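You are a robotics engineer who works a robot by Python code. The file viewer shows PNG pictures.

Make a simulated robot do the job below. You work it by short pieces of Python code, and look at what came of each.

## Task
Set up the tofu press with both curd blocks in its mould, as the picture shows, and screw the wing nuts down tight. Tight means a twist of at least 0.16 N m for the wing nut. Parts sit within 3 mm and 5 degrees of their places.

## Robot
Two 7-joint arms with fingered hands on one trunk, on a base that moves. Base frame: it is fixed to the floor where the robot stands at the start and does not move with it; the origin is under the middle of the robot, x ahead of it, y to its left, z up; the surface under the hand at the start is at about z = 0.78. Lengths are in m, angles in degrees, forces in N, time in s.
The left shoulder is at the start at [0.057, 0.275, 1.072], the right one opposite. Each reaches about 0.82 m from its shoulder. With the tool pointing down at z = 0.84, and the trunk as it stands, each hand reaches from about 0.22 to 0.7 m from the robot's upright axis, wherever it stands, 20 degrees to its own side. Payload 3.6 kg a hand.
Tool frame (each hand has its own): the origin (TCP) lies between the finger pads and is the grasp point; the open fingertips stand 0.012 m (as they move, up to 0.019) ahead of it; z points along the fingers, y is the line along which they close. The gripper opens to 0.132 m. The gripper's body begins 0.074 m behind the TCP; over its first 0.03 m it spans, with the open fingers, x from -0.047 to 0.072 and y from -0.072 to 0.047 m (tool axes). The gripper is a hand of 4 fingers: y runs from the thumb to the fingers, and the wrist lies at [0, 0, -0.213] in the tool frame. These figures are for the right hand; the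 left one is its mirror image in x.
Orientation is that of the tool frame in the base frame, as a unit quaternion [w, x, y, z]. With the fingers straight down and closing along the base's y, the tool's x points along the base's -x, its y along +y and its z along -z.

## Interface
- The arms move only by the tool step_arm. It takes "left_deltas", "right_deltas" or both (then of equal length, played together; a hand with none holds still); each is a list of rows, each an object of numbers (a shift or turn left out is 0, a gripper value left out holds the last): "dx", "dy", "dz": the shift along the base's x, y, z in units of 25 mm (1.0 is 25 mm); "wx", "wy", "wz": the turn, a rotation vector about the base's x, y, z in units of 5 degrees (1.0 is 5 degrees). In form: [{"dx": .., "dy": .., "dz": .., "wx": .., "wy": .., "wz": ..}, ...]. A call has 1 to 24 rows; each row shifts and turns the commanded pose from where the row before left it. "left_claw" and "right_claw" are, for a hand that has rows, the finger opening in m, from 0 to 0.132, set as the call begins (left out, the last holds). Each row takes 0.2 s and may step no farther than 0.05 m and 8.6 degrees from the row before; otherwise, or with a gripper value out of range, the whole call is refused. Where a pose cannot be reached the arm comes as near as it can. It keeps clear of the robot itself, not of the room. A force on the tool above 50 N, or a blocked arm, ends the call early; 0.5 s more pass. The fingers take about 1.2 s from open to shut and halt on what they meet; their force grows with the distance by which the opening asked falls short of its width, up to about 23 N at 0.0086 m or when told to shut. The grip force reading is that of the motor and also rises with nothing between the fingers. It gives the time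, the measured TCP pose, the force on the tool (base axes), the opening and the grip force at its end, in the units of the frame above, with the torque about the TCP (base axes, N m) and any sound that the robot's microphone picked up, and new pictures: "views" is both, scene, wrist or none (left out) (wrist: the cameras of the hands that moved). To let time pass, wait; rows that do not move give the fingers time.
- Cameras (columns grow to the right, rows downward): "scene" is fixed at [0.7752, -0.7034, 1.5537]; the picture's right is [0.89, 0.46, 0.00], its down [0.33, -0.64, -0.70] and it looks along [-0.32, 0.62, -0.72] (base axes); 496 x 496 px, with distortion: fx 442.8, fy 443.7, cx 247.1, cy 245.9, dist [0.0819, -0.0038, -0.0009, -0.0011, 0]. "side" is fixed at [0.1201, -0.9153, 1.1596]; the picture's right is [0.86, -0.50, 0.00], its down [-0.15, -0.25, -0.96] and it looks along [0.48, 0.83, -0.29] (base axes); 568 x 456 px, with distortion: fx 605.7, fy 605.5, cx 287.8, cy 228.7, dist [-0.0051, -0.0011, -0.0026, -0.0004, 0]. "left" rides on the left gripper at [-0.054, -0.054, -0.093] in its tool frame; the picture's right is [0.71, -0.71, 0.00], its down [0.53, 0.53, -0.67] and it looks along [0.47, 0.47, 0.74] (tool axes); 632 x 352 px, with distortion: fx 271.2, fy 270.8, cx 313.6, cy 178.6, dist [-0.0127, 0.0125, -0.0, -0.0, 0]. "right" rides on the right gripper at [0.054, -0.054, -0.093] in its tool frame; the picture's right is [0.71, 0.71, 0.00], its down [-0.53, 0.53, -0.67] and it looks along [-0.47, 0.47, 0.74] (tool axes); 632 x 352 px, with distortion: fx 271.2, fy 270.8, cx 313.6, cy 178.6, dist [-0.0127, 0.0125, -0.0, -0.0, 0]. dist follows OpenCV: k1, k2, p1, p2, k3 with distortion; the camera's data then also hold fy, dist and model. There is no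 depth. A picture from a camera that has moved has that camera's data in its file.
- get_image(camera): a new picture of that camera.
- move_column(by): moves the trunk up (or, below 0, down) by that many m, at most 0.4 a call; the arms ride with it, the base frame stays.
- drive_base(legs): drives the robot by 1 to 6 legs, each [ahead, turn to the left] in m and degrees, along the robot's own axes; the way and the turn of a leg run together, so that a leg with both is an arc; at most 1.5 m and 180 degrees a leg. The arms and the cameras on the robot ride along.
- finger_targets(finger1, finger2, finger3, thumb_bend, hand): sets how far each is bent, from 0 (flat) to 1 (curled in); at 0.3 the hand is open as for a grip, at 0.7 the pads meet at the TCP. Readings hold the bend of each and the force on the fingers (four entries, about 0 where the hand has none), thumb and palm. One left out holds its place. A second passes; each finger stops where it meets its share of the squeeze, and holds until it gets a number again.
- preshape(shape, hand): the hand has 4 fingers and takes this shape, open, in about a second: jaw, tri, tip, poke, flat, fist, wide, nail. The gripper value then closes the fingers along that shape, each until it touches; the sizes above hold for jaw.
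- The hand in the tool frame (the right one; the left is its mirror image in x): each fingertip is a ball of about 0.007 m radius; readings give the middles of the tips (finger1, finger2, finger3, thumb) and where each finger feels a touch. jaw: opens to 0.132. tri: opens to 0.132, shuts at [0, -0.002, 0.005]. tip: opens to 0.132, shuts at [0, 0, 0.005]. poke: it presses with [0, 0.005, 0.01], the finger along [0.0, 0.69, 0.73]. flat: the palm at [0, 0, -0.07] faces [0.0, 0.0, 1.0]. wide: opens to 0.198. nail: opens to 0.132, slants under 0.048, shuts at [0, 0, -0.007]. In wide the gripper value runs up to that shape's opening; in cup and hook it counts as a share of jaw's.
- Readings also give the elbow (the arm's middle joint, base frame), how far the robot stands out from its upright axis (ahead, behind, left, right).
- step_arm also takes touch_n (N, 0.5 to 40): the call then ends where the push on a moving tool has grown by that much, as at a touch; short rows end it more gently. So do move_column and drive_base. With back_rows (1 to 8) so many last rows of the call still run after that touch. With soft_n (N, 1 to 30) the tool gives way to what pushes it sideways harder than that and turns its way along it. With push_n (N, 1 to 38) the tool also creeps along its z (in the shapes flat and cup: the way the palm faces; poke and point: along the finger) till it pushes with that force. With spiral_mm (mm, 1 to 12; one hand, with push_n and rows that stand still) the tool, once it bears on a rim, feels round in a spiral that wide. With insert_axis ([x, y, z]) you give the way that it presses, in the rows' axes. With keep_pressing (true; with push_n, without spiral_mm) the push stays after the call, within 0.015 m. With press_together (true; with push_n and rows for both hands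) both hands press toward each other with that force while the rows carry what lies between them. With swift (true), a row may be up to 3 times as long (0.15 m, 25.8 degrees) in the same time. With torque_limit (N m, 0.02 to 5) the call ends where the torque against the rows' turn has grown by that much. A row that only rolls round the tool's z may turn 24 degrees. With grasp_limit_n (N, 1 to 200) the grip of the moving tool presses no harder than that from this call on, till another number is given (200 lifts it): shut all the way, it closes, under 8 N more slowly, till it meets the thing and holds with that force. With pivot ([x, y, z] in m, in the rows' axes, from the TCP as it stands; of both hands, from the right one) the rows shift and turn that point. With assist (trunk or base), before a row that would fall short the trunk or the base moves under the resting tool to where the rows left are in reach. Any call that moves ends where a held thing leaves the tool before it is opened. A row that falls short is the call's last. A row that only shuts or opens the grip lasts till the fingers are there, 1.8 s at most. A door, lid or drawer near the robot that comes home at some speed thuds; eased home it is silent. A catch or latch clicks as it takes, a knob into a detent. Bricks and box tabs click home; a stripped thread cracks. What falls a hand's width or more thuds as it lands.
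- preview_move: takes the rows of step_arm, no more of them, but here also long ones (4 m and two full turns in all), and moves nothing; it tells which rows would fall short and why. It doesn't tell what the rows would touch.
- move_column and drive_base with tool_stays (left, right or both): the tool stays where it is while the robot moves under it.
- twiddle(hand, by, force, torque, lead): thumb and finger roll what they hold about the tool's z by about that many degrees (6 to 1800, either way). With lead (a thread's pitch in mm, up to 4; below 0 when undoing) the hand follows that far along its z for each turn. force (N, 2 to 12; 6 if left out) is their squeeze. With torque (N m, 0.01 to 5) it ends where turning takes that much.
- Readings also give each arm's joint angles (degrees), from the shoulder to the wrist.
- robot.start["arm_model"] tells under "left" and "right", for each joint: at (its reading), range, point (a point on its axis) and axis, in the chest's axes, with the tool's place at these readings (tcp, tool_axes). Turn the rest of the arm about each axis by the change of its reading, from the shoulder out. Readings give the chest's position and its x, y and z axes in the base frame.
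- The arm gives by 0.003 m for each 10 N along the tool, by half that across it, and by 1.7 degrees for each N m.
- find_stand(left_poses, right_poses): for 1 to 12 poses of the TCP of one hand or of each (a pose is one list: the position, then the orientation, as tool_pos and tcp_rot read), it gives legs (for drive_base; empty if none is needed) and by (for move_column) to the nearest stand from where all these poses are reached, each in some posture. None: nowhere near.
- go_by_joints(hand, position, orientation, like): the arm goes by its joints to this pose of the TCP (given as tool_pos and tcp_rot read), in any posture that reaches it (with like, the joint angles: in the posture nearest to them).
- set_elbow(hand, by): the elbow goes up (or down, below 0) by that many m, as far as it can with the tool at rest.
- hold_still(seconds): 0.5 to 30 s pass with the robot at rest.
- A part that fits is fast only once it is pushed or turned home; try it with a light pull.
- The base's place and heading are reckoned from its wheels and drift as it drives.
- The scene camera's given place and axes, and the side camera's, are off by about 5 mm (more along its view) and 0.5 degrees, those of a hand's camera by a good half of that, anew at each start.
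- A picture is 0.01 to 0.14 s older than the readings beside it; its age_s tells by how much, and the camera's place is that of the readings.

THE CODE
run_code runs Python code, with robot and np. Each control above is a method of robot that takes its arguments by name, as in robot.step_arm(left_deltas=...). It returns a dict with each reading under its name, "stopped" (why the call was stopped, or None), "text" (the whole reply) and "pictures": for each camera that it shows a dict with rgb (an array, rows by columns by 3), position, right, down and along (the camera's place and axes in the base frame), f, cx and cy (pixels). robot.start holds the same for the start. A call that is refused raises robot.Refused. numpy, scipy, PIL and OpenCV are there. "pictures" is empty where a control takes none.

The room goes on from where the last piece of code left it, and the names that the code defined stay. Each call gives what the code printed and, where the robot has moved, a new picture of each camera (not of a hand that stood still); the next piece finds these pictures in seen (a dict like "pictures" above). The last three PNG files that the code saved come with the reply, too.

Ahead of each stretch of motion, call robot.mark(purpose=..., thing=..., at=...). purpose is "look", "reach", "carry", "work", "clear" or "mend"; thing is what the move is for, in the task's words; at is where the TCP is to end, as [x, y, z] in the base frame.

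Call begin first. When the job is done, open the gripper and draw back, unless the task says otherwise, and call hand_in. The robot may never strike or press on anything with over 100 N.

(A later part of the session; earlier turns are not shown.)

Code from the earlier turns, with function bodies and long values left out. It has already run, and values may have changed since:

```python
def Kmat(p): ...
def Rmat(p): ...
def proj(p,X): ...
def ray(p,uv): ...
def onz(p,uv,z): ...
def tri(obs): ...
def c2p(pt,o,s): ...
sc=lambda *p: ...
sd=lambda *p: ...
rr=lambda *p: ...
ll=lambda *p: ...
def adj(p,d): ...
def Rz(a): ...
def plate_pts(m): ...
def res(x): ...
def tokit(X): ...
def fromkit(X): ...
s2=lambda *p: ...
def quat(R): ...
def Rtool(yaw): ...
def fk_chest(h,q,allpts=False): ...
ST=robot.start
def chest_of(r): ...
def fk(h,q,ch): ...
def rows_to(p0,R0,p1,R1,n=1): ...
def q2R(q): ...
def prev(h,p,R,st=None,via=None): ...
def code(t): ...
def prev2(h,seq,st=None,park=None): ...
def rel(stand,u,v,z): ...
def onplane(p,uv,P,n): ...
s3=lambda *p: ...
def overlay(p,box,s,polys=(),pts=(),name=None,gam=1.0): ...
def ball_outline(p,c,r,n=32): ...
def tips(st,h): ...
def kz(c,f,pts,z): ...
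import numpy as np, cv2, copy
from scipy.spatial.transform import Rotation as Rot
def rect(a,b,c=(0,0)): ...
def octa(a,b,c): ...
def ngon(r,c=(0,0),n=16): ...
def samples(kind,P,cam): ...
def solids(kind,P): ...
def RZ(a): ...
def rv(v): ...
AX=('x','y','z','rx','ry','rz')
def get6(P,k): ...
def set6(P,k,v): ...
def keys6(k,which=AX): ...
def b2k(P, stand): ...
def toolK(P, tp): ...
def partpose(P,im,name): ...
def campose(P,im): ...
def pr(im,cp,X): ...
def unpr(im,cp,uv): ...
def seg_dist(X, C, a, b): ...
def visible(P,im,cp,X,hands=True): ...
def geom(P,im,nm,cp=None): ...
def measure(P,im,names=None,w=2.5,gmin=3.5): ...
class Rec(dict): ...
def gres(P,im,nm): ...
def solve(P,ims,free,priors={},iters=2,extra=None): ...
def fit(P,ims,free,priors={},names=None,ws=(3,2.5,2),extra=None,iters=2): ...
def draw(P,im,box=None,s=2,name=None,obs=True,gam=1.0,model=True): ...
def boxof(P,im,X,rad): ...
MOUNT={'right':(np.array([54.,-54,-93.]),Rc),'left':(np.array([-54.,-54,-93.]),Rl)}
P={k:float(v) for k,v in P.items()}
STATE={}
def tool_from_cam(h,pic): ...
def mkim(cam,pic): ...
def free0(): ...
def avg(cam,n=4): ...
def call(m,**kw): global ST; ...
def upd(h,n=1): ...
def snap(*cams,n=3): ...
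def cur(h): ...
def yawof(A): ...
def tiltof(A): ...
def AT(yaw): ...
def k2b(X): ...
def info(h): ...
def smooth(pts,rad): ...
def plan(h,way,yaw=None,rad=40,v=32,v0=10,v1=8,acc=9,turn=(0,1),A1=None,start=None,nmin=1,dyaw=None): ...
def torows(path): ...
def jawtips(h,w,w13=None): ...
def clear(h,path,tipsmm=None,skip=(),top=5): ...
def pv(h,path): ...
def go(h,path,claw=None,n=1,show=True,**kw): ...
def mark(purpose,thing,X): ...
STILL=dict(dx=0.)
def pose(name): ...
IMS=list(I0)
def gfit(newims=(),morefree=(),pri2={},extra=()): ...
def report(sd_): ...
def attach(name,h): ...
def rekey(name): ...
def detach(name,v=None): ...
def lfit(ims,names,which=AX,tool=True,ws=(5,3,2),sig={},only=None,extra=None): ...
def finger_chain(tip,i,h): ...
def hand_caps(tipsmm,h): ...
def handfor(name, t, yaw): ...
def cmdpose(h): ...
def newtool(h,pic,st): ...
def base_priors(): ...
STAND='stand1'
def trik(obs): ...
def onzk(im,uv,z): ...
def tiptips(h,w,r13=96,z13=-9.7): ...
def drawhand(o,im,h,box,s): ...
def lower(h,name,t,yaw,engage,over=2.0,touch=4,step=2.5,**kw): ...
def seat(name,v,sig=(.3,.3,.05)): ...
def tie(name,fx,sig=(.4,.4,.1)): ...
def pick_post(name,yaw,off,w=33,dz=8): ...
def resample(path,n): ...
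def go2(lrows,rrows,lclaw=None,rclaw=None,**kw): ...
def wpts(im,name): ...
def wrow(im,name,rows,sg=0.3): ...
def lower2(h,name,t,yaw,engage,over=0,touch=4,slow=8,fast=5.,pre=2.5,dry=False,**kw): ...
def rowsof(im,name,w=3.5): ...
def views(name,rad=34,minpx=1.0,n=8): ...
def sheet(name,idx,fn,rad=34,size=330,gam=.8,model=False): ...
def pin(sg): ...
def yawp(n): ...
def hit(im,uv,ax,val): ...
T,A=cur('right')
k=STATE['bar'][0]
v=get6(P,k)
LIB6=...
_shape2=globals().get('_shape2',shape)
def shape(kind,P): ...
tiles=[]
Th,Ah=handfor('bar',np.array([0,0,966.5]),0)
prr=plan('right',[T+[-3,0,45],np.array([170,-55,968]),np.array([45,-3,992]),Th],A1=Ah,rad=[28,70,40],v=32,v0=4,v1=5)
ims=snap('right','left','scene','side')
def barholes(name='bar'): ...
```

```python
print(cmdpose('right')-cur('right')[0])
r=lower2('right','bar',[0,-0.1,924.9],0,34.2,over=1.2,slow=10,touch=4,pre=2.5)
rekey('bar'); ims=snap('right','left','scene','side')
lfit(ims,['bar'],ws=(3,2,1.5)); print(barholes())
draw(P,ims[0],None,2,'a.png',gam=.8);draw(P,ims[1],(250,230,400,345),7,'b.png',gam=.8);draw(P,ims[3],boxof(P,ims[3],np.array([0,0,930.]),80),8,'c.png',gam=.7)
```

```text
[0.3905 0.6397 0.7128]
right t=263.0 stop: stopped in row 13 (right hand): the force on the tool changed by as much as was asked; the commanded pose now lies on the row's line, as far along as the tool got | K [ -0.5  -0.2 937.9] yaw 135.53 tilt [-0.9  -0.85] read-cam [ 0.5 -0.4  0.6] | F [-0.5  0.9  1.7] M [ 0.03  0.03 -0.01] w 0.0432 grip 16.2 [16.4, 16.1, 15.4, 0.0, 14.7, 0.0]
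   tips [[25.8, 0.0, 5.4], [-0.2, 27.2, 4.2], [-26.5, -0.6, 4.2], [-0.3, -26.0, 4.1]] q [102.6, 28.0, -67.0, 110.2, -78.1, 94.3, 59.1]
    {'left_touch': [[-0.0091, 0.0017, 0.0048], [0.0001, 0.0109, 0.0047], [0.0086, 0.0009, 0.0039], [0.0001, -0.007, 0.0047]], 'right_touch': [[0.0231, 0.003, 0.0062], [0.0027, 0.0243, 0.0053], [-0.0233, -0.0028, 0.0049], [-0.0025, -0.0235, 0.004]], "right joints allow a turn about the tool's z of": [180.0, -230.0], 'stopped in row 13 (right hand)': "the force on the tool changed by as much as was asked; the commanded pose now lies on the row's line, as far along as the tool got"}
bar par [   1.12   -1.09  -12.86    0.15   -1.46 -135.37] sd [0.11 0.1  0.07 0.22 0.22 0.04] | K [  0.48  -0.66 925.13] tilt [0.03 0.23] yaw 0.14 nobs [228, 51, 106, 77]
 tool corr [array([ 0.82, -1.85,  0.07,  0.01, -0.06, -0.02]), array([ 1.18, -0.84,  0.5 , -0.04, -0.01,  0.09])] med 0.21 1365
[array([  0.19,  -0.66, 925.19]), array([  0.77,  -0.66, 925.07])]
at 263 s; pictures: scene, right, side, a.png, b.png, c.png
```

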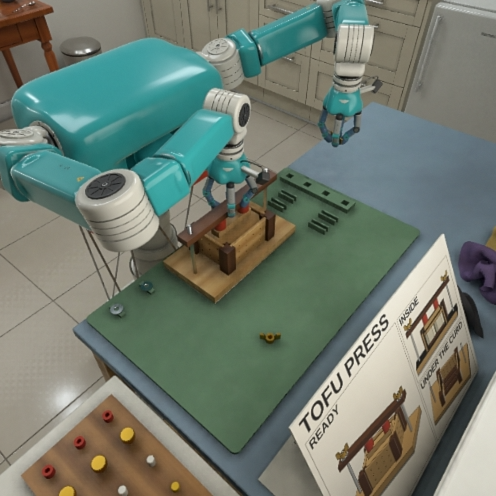

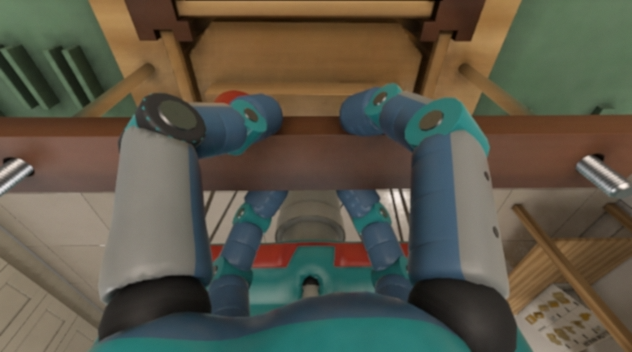

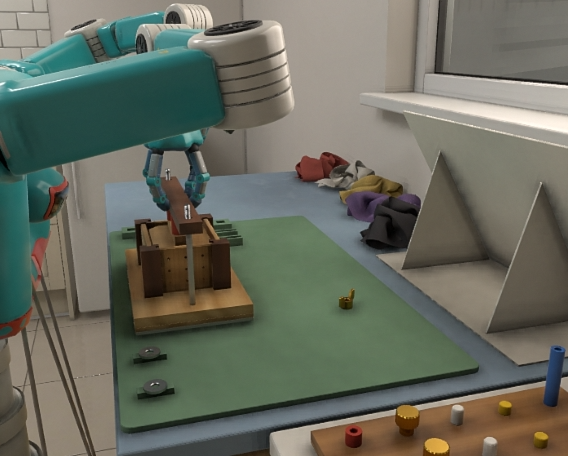

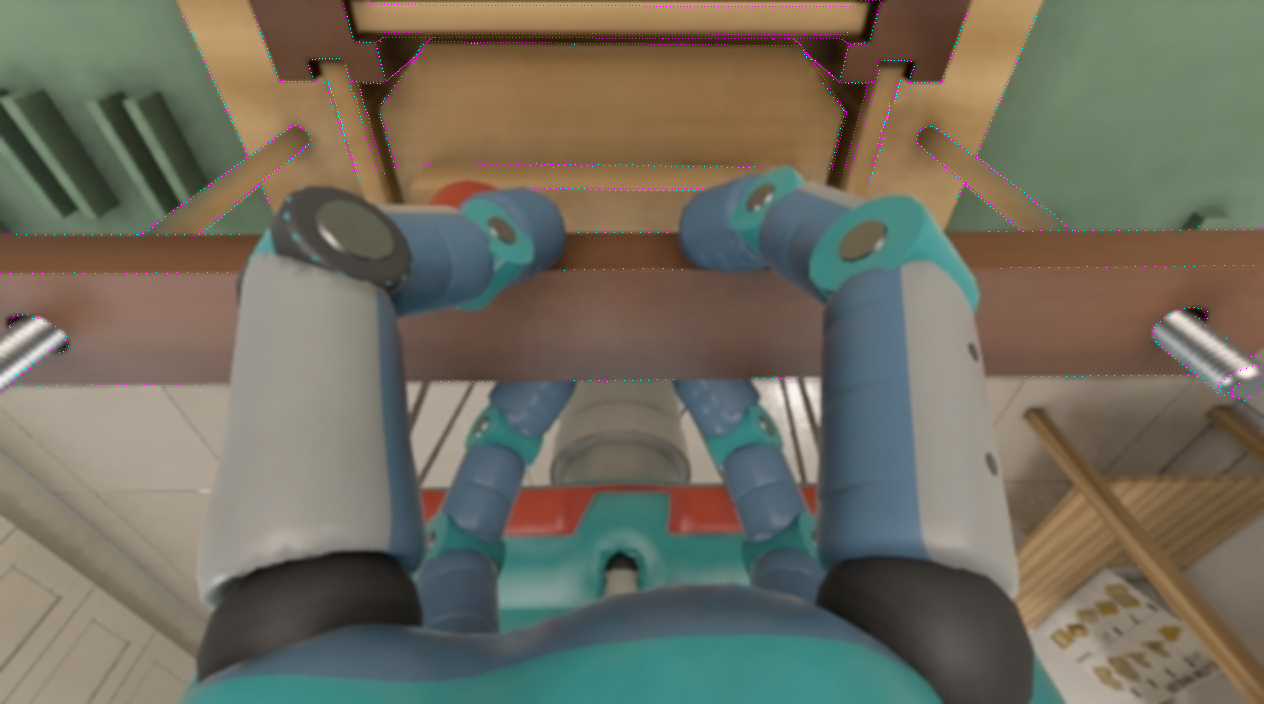

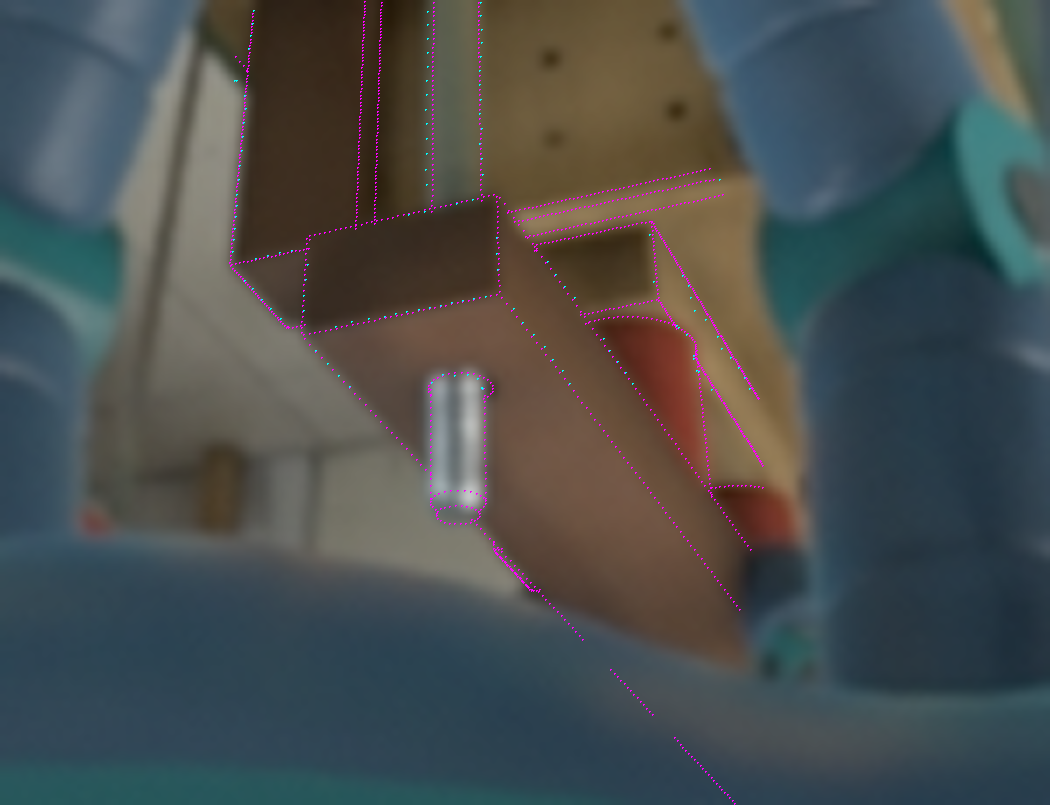

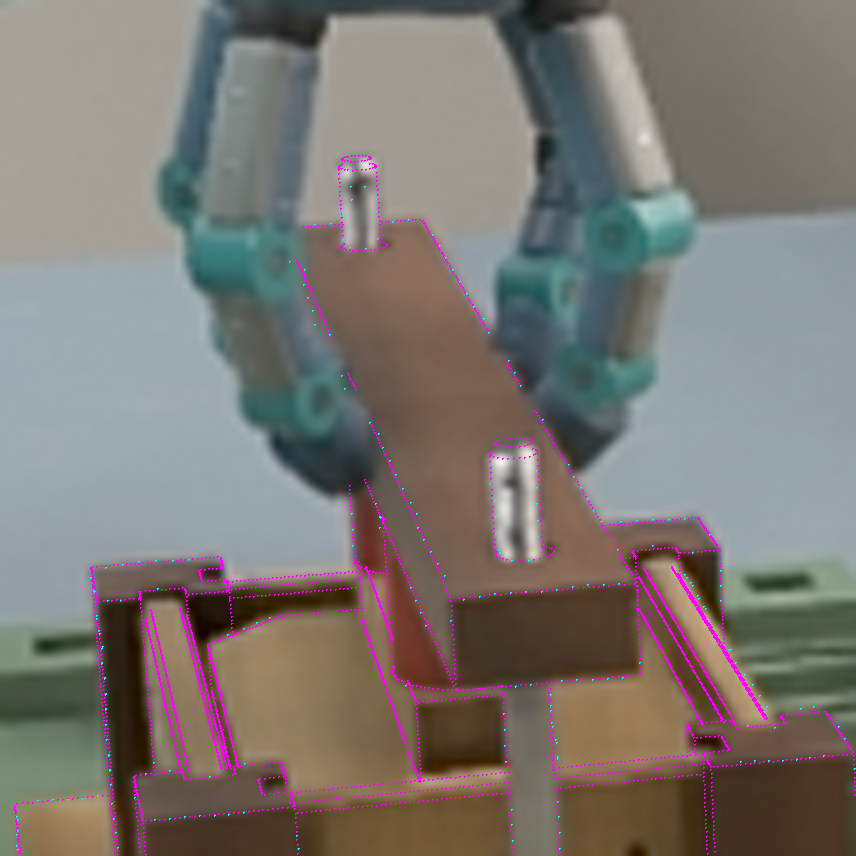

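```python
T,A=cur('right')
print(ST['trunk travel left (down, up)'],ST['chest position'],ST['chest axes'],ST['robot x, y, heading'],ST['stands out'])
Rb,cb=b2k(P,STAND)
def qof(A): q=Rot.from_matrix(Rb.T@A).as_quat(); return [float(q[3]),float(q[0]),float(q[1]),float(q[2])]
def posek(X,yaw): return k2b(X)+qof(AT(yaw))
for nm in ('wash1','wash2'):
    tw=pose(nm)[0]
    for yaw in (135,45):
        pth=plan('right',[T+[0,0,45],np.array([tw[0],tw[1],985]),np.r_[tw[:2],803.3]],A1=AT(yaw),v=45)
        print(nm,yaw,robot.preview_move(right_deltas=torows(pth))['text'][:700].replace('\n',' | '))
r=robot.find_stand(right_poses=[posek([-65.2,-208.7,803],135),posek([-65.6,-288.5,803],135),posek([0,122,965],135),posek([0,-122,965],135),posek([222,-135.4,802],86)],left_poses=[posek([0,122,965],135),posek([70,300,980],113)])
print(r['text'])
for i in (len(IMS)-8,): 
    im=IMS[i]; print(im['cam']); draw(P,im,(470,70,620,130),8,'a.png',gam=.7,obs=False)
sheet('wash1',views('wash1',n=4) or [len(IMS)-8],'b.png',model=True,size=330); sheet('wash2',views('wash2',n=4) or [len(IMS)-8],'c.png',model=True)
```

```text
[-0.325, 0.351] [0.119, 0.0039, 1.0474] [[0.9713, -0.2244, -0.0789], [0.2251, 0.9743, -0.0001], [0.0769, -0.0176, 0.9969]] [0.099, 0.0056, -13.2] [0.446, 0.259, 0.596, 0.356]
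wash1 135 right hand would fall short: row 8, 9, 10, 11, 12, 13 (row 8: joint 4, 6 at its end (1 is at the shoulder); short by 0.015 m and 0.0 degrees; the last pose is in reach with the trunk moved by -0.05 m; with assist the robot looks for a place from which the rows are in reach) | right fingertips at the last pose, as now bent (base frame): [[0.321, -0.275, 0.798], [0.285, -0.267, 0.799], [0.293, -0.23, 0.799], [0.33, -0.239, 0.799]]
wash1 45 right hand would fall short: row 9, 10, 11, 12, 13, 14 (row 9: joint 4, 6 at its end (1 is at the shoulder); short by 0.021 m and 4.0 degrees; the last pose is in reach with the trunk moved by 0.05 m; with assist the robot looks for a place from which the rows are in reach) | right fingertips at the last pose, as now bent (base frame): [[0.286, -0.266, 0.798], [0.293, -0.23, 0.799], [0.331, -0.238, 0.799], [0.321, -0.275, 0.799]]
wash2 135 right hand would fall short: row 10, 11, 12, 13, 14, 15 (row 10: joint 4, 6 at its end (1 is at the shoulder); short by 0.039 m and 0.0 degrees; another posture of the arm reaches the last pose; with assist the robot looks for a place from which the rows are in reach) | right fingertips at the last pose, as now bent (base frame): [[0.303, -0.352, 0.798], [0.266, -0.344, 0.799], [0.275, -0.307, 0.799], [0.311, -0.316, 0.799]]
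wash2 45 right hand would fall short: row 10, 11, 12, 13, 14, 15 (row 10: joint 4, 6 at its end (1 is at the shoulder); short by 0.035 m and 7.0 degrees; another posture of the arm reaches the last pose; with assist the robot looks for a place from which the rows are in reach) | right fingertips at the last pose, as now bent (base frame): [[0.267, -0.344, 0.798], [0.275, -0.307, 0.799], [0.312, -0.316, 0.799], [0.303, -0.352, 0.799]]
legs: [[0.0, -90.0], [-0.075, 0.0], [0.0, 90.0]]
by: -0.2
right
at 263 s; pictures: scene, side, a.png, b.png, c.png
```

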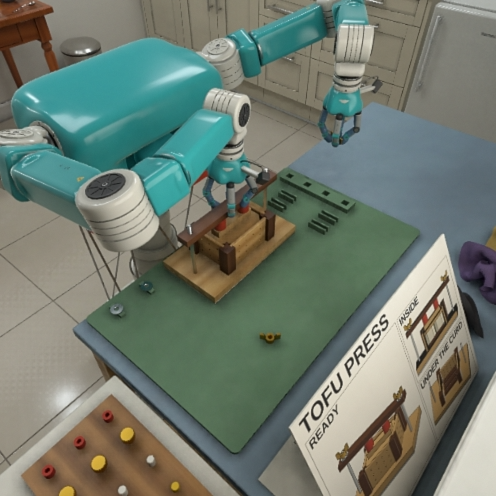

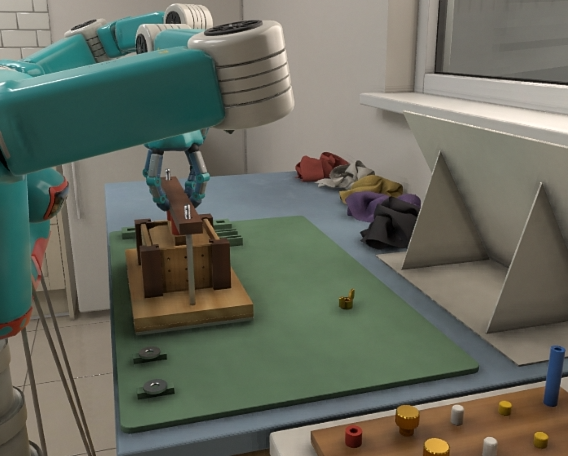

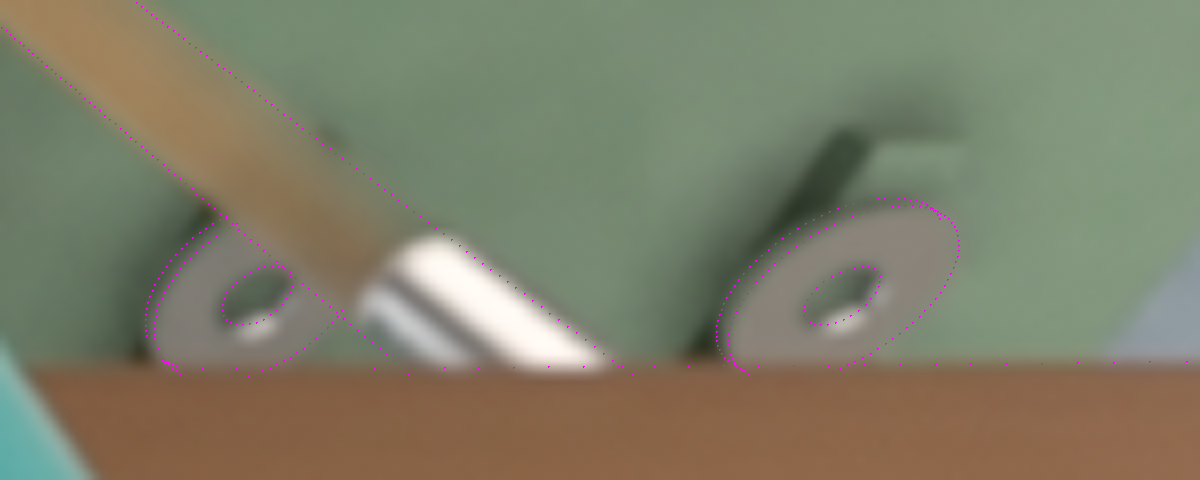

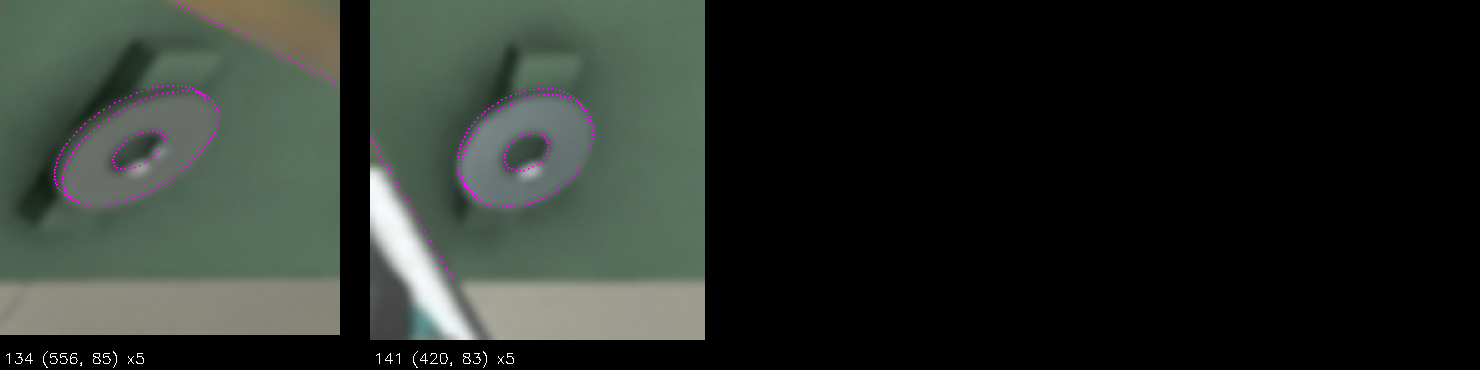

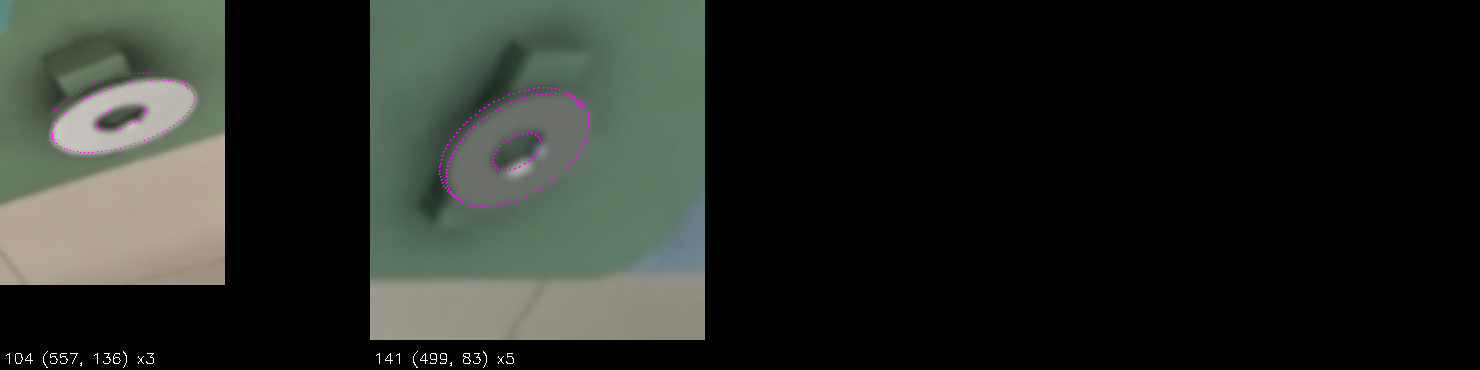

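```python
am=robot.start['arm_model']['right']; print(type(am)); print(str(am)[:1800])
for back in (50,70,90):
  for nm,X,yaw in (('wash2',[-65.6,-288.5,803],135),('wash2 high',[-55,-270,930],135),('wash1 high',[-60,-208,975],135),('nut2',[222,-135.4,802],86),('studL',[0,122,975],135)):
    X=np.array(X,float)+[back,0,0]
    pth=plan('right',[T+[0,0,45],np.array([max(X[0],40),X[1],985]),X],A1=AT(yaw),v=45)
    print(back,nm,robot.preview_move(right_deltas=torows(pth))['text'].split('\n')[0][:150])
```

```text
<class 'dict'>
{'at': [108.11, 73.23, -51.39, 110.74, -52.13, 115.22, 164.57], 'range': [[-66.0, 170.0], [-23.0, 147.0], [-147.0, 147.0], [2.0, 144.0], [-164.0, 164.0], [-115.0, 115.0], [-172.0, 172.0]], 'point': [[0.0189, -0.2146, 0.0014], [0.038, -0.2748, 0.0266], [0.0877, -0.3442, 0.0652], [0.2158, -0.487, 0.1734], [0.2536, -0.4201, 0.232], [0.294, -0.2493, 0.319], [0.2984, -0.2493, 0.2641]], 'axis': [[-0.0003, -0.9553, 0.2955], [0.3116, -0.2809, -0.9077], [0.5306, -0.7411, 0.4115], [-0.7354, -0.1611, 0.6582], [0.2062, 0.8721, 0.4439], [-0.961, 0.2659, -0.076], [0.0788, 0.0001, -0.9969]], 'slides': [False, False, False, False, False, False, False], 'tcp': [0.3108, -0.2493, 0.1067], 'tool_axes': [[-0.9969, -0.0002, -0.0788], [-0.0002, 1.0, 0.0001], [0.0788, 0.0001, -0.9969]]}
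50 wash2 every row is in reach
50 wash2 high every row is in reach
50 wash1 high every row is in reach
50 nut2 every row is in reach
50 studL every row is in reach
70 wash2 every row is in reach
70 wash2 high every row is in reach
70 wash1 high every row is in reach
70 nut2 every row is in reach
70 studL every row is in reach
90 wash2 every row is in reach
90 wash2 high every row is in reach
90 wash1 high every row is in reach
90 nut2 every row is in reach
90 studL every row is in reach
at 263 s; pictures: scene, side
```

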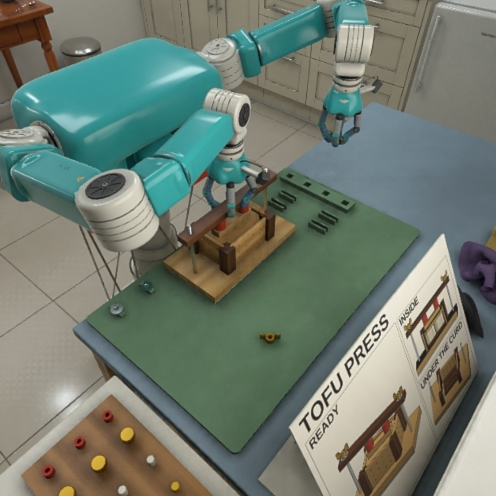

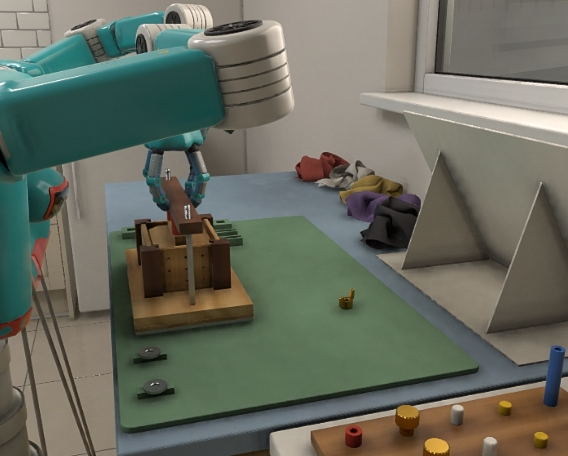

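```python
T,A=cur('right'); t,R=pose('bar'); seat('bar',[0.45,-0.5,925.05,0,0,0.12])
p1=plan('right',[T+[0,0,36]],A1=A,v0=4,v1=10); clear('right',p1,jawtips('right',60))
mark('clear','bar',p1[-1][0])
r=go('right',[STILL,STILL]+torows(p1),claw=60)
ims=snap('right','left','scene','side'); lfit(ims,['bar'],ws=(2.5,2,1.5))
if cur('right')[0][2]>968 and max(ST['right_finger forces'])<1:
    mark('reach','washer',np.r_[pose('wash1')[0][:2],803.3])
    r=call('drive_base',legs=[[-0.06,0]],tool_stays='left'); print(r['text'][:600])
    for a in ('x','y','rz'): P['stand2.'+a]=P['stand1.'+a]
    STAND='stand2'
    ims=snap('right','left','scene','side'); info('right'); info('left')
    draw(P,ims[0],None,2,'a.png',gam=.8);draw(P,ims[1],None,2,'b.png',gam=.8)
```

```text
rows 3 clearance: [(3.5, 'bar', 'f4', 'row 0.0'), (9.2, 'red2', 'f2', 'row 0.0'), (11.0, 'red1', 'f4', 'row 0.0'), (31.7, 'foll2', 'f2', 'row 0.0'), (47.5, 'wL1', 'f3', 'row 0.0')]
right t=266.1 stop: None | K [ -0.1  -0.5 974.2] yaw 135.56 tilt [-0.94 -0.9 ] read-cam [ 0.4 -0.1 -0.6] | F [-1.3  0.1 -0.1] M [-0.03  0.03  0.03] w 0.0602 grip 0.0 [0.1, 0.0, 0.0, 0.0, 0.0, 0.0]
   tips [[36.1, -0.2, 5.0], [-0.2, 36.1, 5.3], [-36.7, 0.2, 5.8], [0.5, -37.2, 4.7]] q [105.9, 28.7, -63.9, 107.9, -73.9, 97.1, 58.2]
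    {'left_touch': [[-0.009, 0.002, 0.0052], [0.0002, 0.0113, 0.0047], [0.0086, 0.0009, 0.0042], [0.0002, -0.007, 0.0048]], "right joints allow a turn about the tool's z of": [170.0, -230.0]}
bar par [  0.65  -0.74 925.21   0.     0.21   0.05] sd [0.07 0.09 0.07 0.03 0.31 0.03] | K [  0.65  -0.74 925.21] tilt [0.   0.21] yaw 0.05 nobs [285, 54, 151, 91]
 tool corr [array([ 0.56, -1.4 ,  0.06,  0.01, -0.04, -0.07]), array([ 1.23, -0.97,  0.46, -0.05, -0.  ,  0.09])] med 0.20 1489
clock: 268.6
left_tool_pos: [0.5553, 0.2115, 0.9808]
left_tcp_rot: [-0.001, 0.766, -0.643, -0.002]
left_wrist_force: [-0.4, -1.0, -0.9]
left_wrist_torque: [0.03, -0.02, -0.02]
left_gripper_width: 0.0142
left_grip_force: 11.9
left_shape: jaw
left_bend: [0.67, 0.66, 0.67, 0.66]
left_finger forces: [10.5, 13.1, 11.1, 0.1, 6.6, 0.0]
left_fingertips: [[-0.0122, -0.0008, 0.0046], [0.0, 0.0138, 0.0053], [0.0136, -0.0004, 0.004], [0.0003, -0.012, 0.005]]
left_touch: [[-0.0081, 0.0021, 0.0045], [0.0005, 0.0114, 0.0051], [0.0094, 0.0021, 0.0045], [-0.0005, -0.0068, 0.0052]]
left_joint angles: [94.1, 74.
right t=268.6 stop: None | K [-59.5  -0.4 974. ] yaw 135.59 tilt [-0.97 -0.87] read-cam [0.4 0.5 0.2] | F [ 0.1 -0.7  0.5] M [-0.03  0.02  0.04] w 0.0602 grip 0.1 [0.0, 0.0, 0.1, 0.0, 0.0, 0.0]
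   tips [[36.1, -0.2, 5.0], [-0.2, 36.1, 5.3], [-36.7, 0.2, 5.8], [0.5, -37.2, 4.7]] q [105.9, 28.7, -63.9, 107.9, -73.9, 97.1, 58.2]
    {'left_touch': [[-0.0081, 0.0021, 0.0045], [0.0005, 0.0114, 0.0051], [0.0094, 0.0021, 0.0045], [-0.0005, -0.0068, 0.0052]]}
left t=268.6 stop: None | K [ 69.5 301.  979.9] yaw 113.26 tilt [0.26 0.21] read-cam [0.1 0.  0.9] | F [-0.2 -1.1 -0.9] M [ 0.03 -0.01 -0.02] w 0.0142 grip 11.9 [10.5, 13.1, 11.1, 0.1, 6.6, 0.0]
   tips [[-12.2, -0.8, 4.6], [0.0, 13.8, 5.3], [13.6, -0.4, 4.0], [0.3, -12.0, 5.0]] q [94.1, 74.1, -68.2, 103.4, -73.6, 98.1, 74.6]
    {'left_touch': [[-0.0081, 0.0021, 0.0045], [0.0005, 0.0114, 0.0051], [0.0094, 0.0021, 0.0045], [-0.0005, -0.0068, 0.0052]]}
at 269 s; pictures: scene, right, side, a.png, b.png
```

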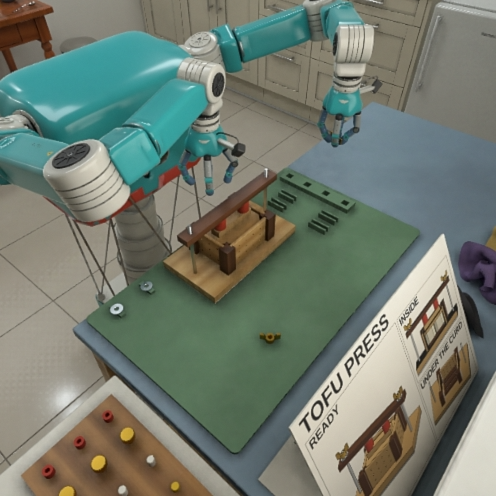

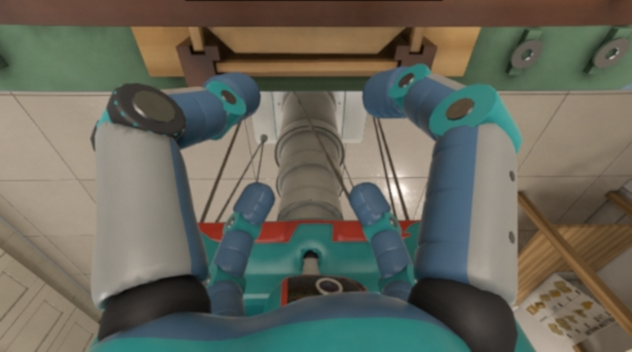

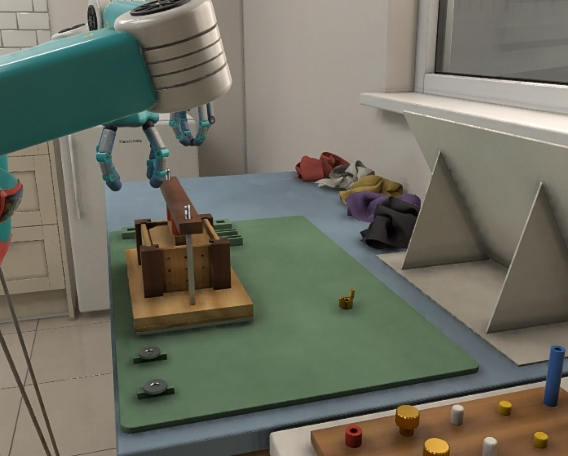

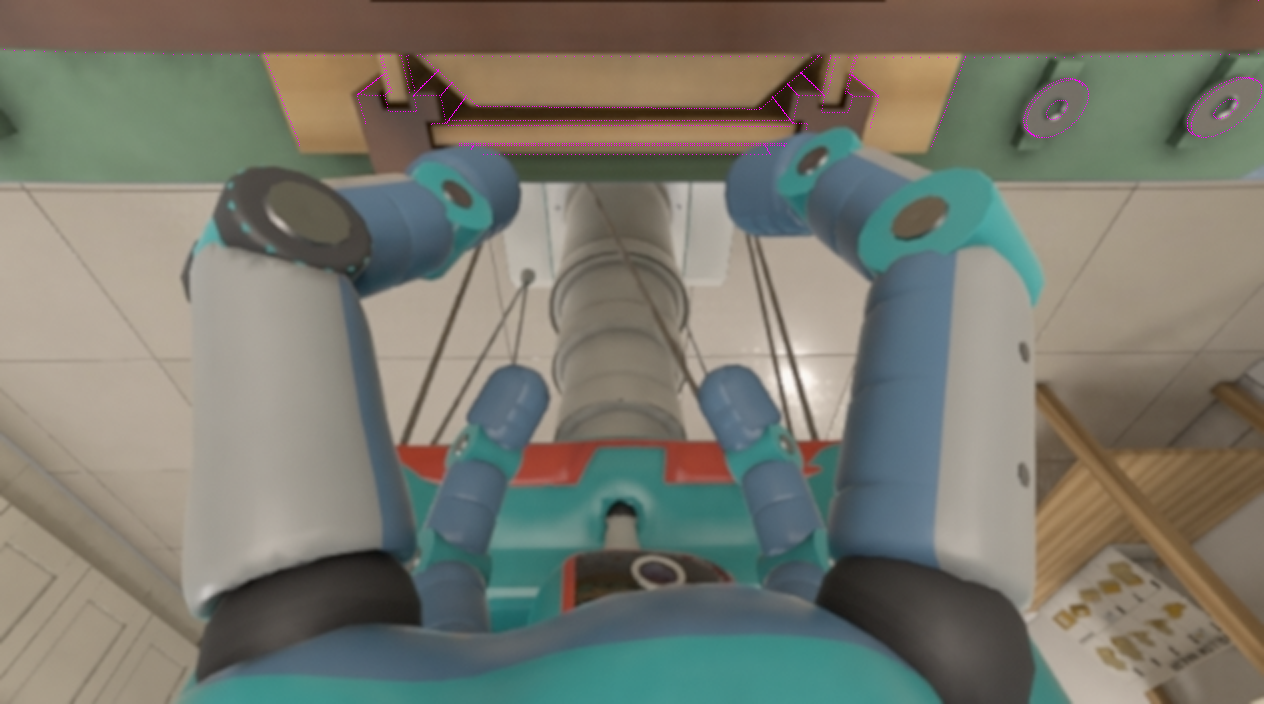

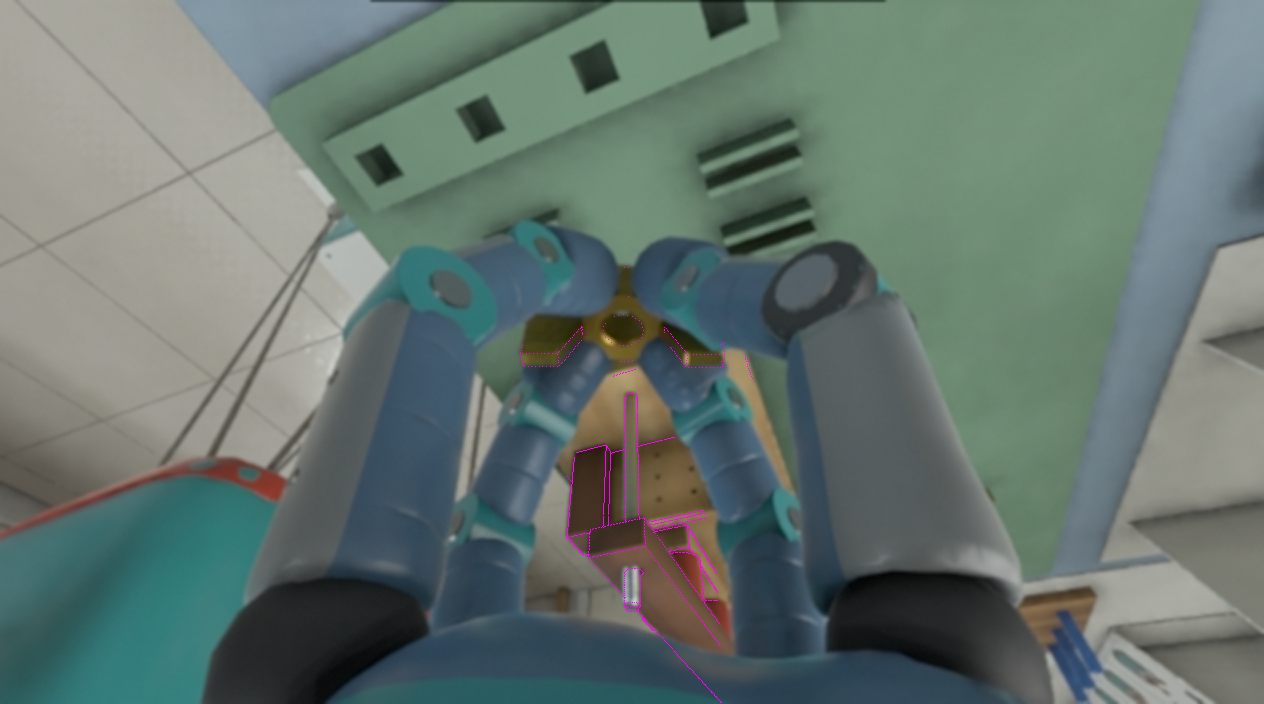

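```python
def restand(ims):
    fr=['stand2.x','stand2.y','stand2.rz']; pri={'stand2.x':(P['stand1.x'],2),'stand2.y':(P['stand1.y'],2),'stand2.rz':(P['stand1.rz'],.2)}
    for im in ims:
        if im['cam'] in MOUNT:
            tk=im['tool'][im['cam']]['key']; fr+=keys6(tk)
            for a in AX: pri[tk+'.'+a]=(0,.5 if len(a)==1 else .05)
    sd_,med,n=fit(P,ims,fr,pri,ws=(3,2,1.5)); print([round(P['stand2.'+a]-P['stand1.'+a],2) for a in ('x','y','rz')],med,n)
restand(ims[:2]); print(cur('right')[0],cur('left')[0])
use=[IMS[i] for i in (104,134,141)]+[ims[0],ims[2],ims[3]]+[im for im in IMS[-24:-8] if im['cam']=='right' and abs(toolK(P,im['tool']['right'])[0][2]-979)<2]
fr=['wa_r','wa_i','wa_h']+keys6('wash10',('x','y','z'))+keys6('wash20',('x','y','z'))
sd_,med,n=fit(P,use,fr,{k:(P[k],.5) for k in fr},names=['wash1','wash2'],ws=(2,1.5,1.2)); print(med,n,{k:(round(float(P[k]),2),round(float(sd_[k]),2)) for k in fr})
tw=pose('wash1')[0]; T,A=cur('right'); tg=np.r_[tw[:2],tw[2]+P['wa_h']/2+5]
prr=plan('right',[np.array([-68,-150,974]),np.array([tw[0],tw[1],925]),tg+[0,0,3]],A1=AT(135),rad=[60,45],v=32,v0=8,v1=3)
c=clear('right',prr,jawtips('right',40),top=6); pv('right',prr)
```

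```text
[np.float64(0.73), np.float64(1.69), np.float64(0.07)] 0.2569175757802123 749
[-59.9826  -2.0072 974.1135] [ 69.6503 298.8449 980.119 ]
0.3177027054386873 460 {'wa_r': (13.0, 0.06), 'wa_i': (4.25, 0.07), 'wa_h': (2.2, 0.19), 'wash10.x': (-65.55, 0.09), 'wash10.y': (-208.49, 0.12), 'wash10.z': (797.33, 0.21), 'wash20.x': (-65.54, 0.09), 'wash20.y': (-288.42, 0.09), 'wash20.z': (797.45, 0.19)}
  rows 14 clearance: [(6.6, 'mat'), (6.8, 'wash1', 'f2', 'row 14.0'), (8.4, 'racks5', 'f3', 'row 14.0'), (13.0, 'bar', 'f4', 'row 8.2'), (25.3, 'plate', 'f3', 'row 14.0'), (40.1, 'wash2', 'f1', 'row 14.0')]
  preview: every row is in reach
at 269 s; pictures: scene, side
```

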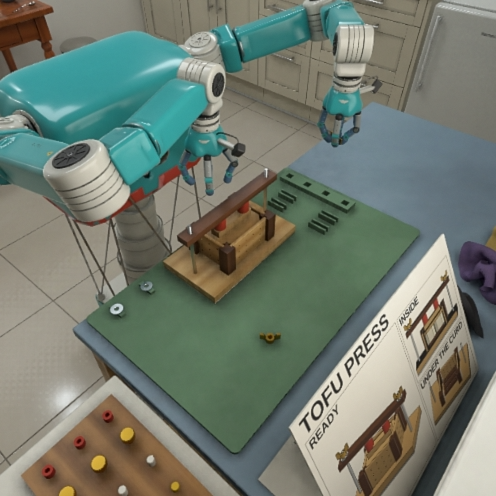

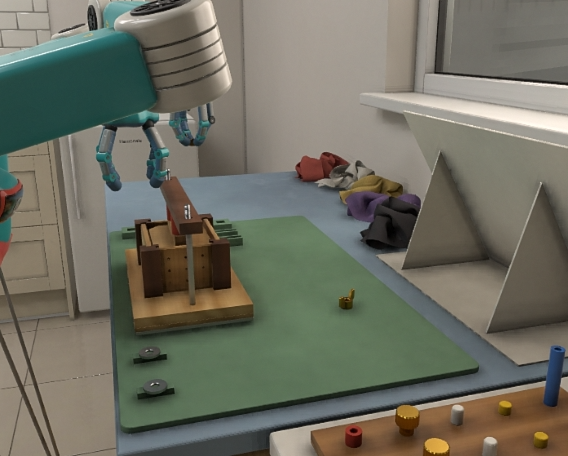

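```python
prr=plan('right',[np.array([-72,-165,974]),np.array([tw[0],tw[1],920]),tg+[0,0,3]],A1=AT(135),rad=[55,40],v=32,v0=8,v1=3)
c=clear('right',prr,jawtips('right',40),top=5)
mark('reach','washer',tg)
r=go('right',prr,claw=40)
ims=snap('right','scene','side'); lfit(ims,['wash1'],which=('x','y','z'),ws=(2.5,2,1.5),sig={'z':.3}); print(cur('right')[0]-pose('wash1')[0],cmdpose('right')-cur('right')[0])
draw(P,ims[0],(200,50,430,250),5,'a.png',gam=.8);draw(P,ims[2],boxof(P,ims[2],pose('wash1')[0]+[0,0,15],55),10,'c.png',gam=.7)
```

```text
rows 14 clearance: [(6.6, 'mat'), (6.8, 'wash1', 'f2', 'row 14.0'), (8.4, 'racks5', 'f3', 'row 14.0'), (14.4, 'bar', 'f4', 'row 8.2'), (25.3, 'plate', 'f3', 'row 14.0')]
right t=271.9 stop: None | K [ -66.5 -208.4  805.4] yaw 135.22 tilt [-0.09  0.19] read-cam [-0.4 -0.   0.1] | F [ 0.4 -0.4  0.2] M [-0.01 -0.01  0.01] w 0.0398 grip 0.1 [0.0, 0.0, 0.1, 0.0, 0.2, 0.0]
   tips [[27.0, 0.1, 5.3], [0.0, 25.8, 4.8], [-27.1, 0.1, 5.4], [0.5, -26.5, 4.9]] q [70.4, 62.6, -68.5, 137.2, -98.0, 87.7, 43.8]
    {'left_touch': [[-0.009, 0.0016, 0.0054], [0.0003, 0.0108, 0.005], [0.0089, 0.001, 0.0032], [-0.0001, -0.007, 0.0059]], "right joints allow a turn about the tool's z of": [130.0, -210.0]}
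wash1 par [ -65.99 -208.42  797.57    0.      0.      0.  ] sd [0.15 0.1  0.15 0.   0.   0.  ] | K [ -65.99 -208.42  797.57] tilt [-0.  0.] yaw 0.00 nobs [118, 11, 23]
 tool corr [array([ 0.06,  0.19,  0.12,  0.05, -0.01,  0.06])] med 0.26 258
[-0.4287  0.2076  7.9991] [ 0.6229 -0.4518  0.5292]
at 272 s; pictures: scene, right, side, a.png, c.png
```

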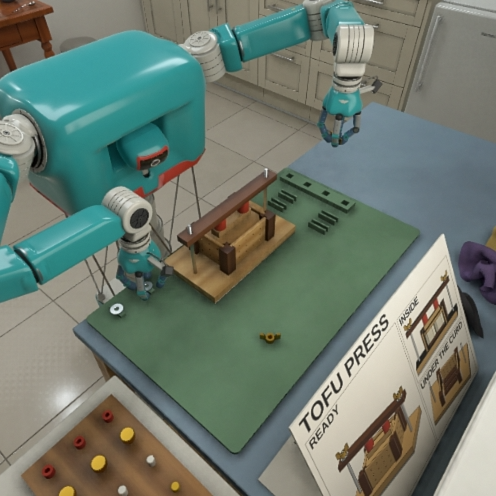

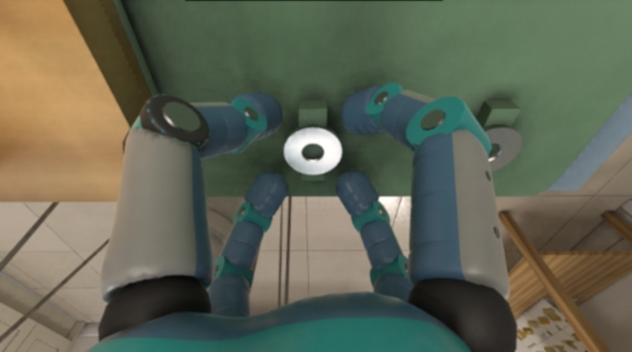

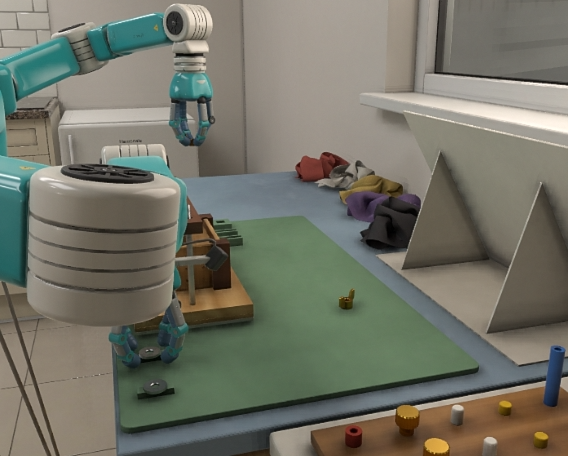

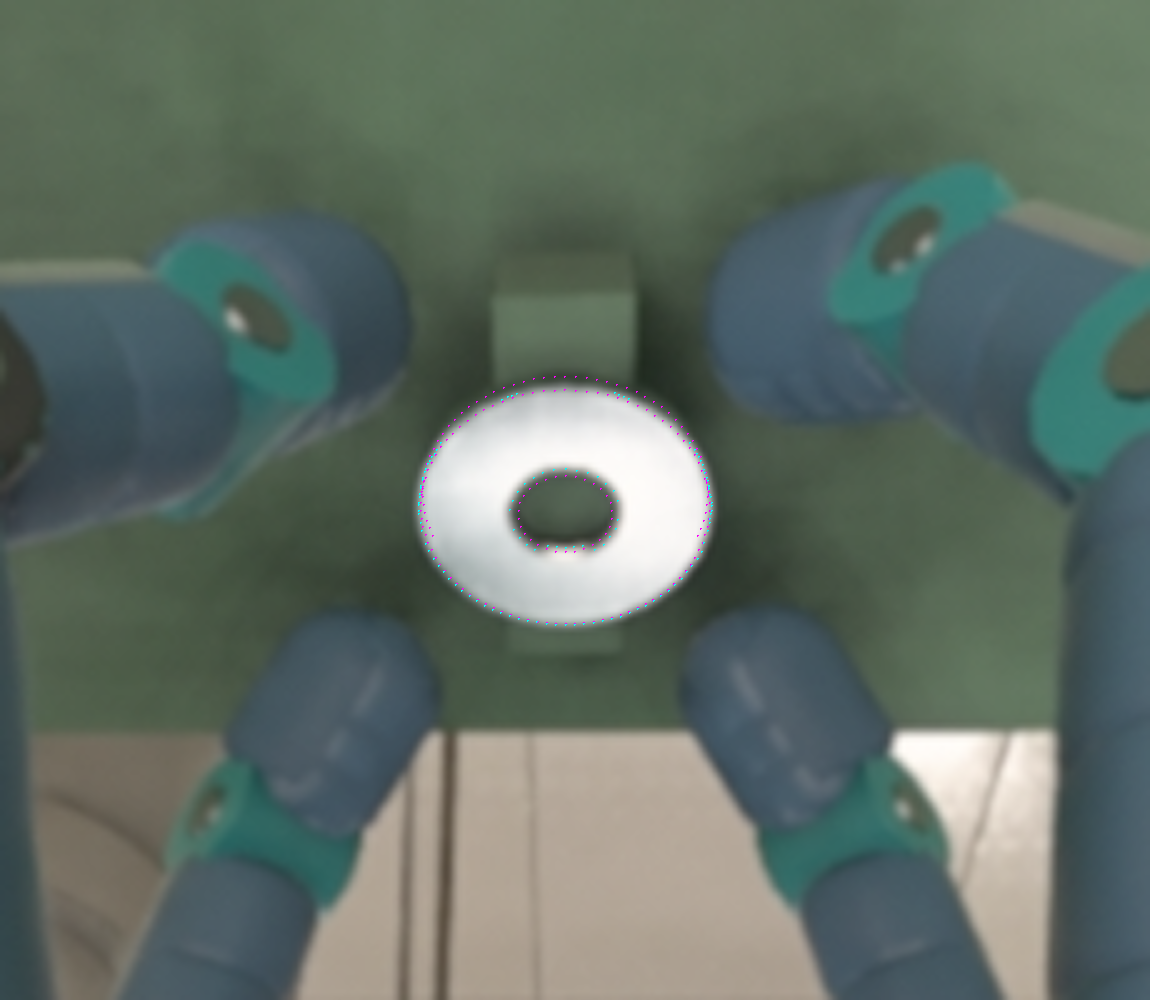

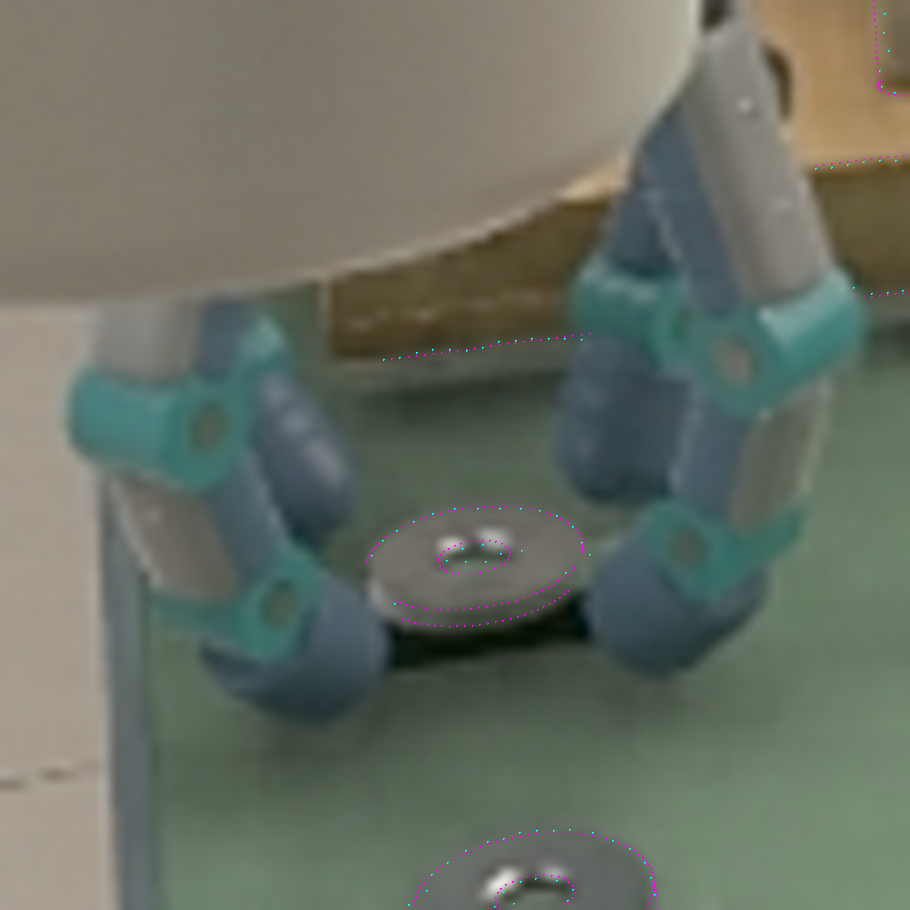

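```python
T,A=cur('right'); tw=pose('wash1')[0]
r=go('right',[(T,A),(np.r_[tw[:2]+[-0.1,0.1],803.2],AT(135))],show=False)
print(cur('right')[0])
r=go('right',[STILL],claw=0,grasp_limit_n=9)
k=attach('wash1','right'); v=get6(P,k); v[2]+=0.8; set6(P,k,v)
ims=snap('right','side'); lfit(ims,['wash1'],which=('x','y','z','rx','ry'),ws=(2.5,2,1.5),sig={'rx':3,'ry':3})
draw(P,ims[0],(240,95,390,210),8,'a.png',gam=.8);draw(P,ims[1],boxof(P,ims[1],pose('wash1')[0]+[0,0,15],55),10,'c.png',gam=.7)
```

```text
[ -65.82   -207.9767  804.2084]
right t=273.9 stop: None | K [ -66.1 -210.2  803.5] yaw 134.70 tilt [ 0.23 -0.19] read-cam [ 0.8  0.2 -0.2] | F [ 0.  -0.2  0.2] M [ 0.01  0.01 -0.02] w 0.0201 grip 6.4 [4.8, 5.3, 4.8, 0.1, 5.3, 0.0]
   tips [[16.4, 0.2, 5.0], [-0.5, 18.3, 5.5], [-17.8, -0.1, 5.6], [-0.1, -15.6, 4.7]] q [69.9, 62.9, -68.5, 137.3, -98.8, 87.2, 44.1]
    {'left_mean force': [-0.09, 0.29, -0.23], 'left_touch': [[-0.0093, 0.0023, 0.0051], [-0.0001, 0.0108, 0.0047], [0.009, 0.0016, 0.0038], [-0.0001, -0.0074, 0.0047]], 'right_mean force': [-0.11, -0.25, 0.32], 'right_touch': [[0.0108, -0.0009, 0.0057], [0.0015, 0.013, 0.0044], [-0.0131, 0.0014, 0.005], [-0.0009, -0.0107, 0.0052]], "right joints allow a turn about the tool's z of": [130.0, -210.0]}
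wash1 par [   0.41   -0.15   -4.47    3.67   -0.28 -134.7 ] sd [0.17 0.16 0.25 1.18 1.34 0.  ] | K [ -65.67 -208.5   798.98] tilt [-2.1   2.59] yaw -0.00 nobs [50, 8]
 tool corr [array([ 0.59,  1.28, -0.07,  0.05, -0.02,  0.04])] med 0.27 246
at 274 s; pictures: scene, right, side, a.png, c.png
```

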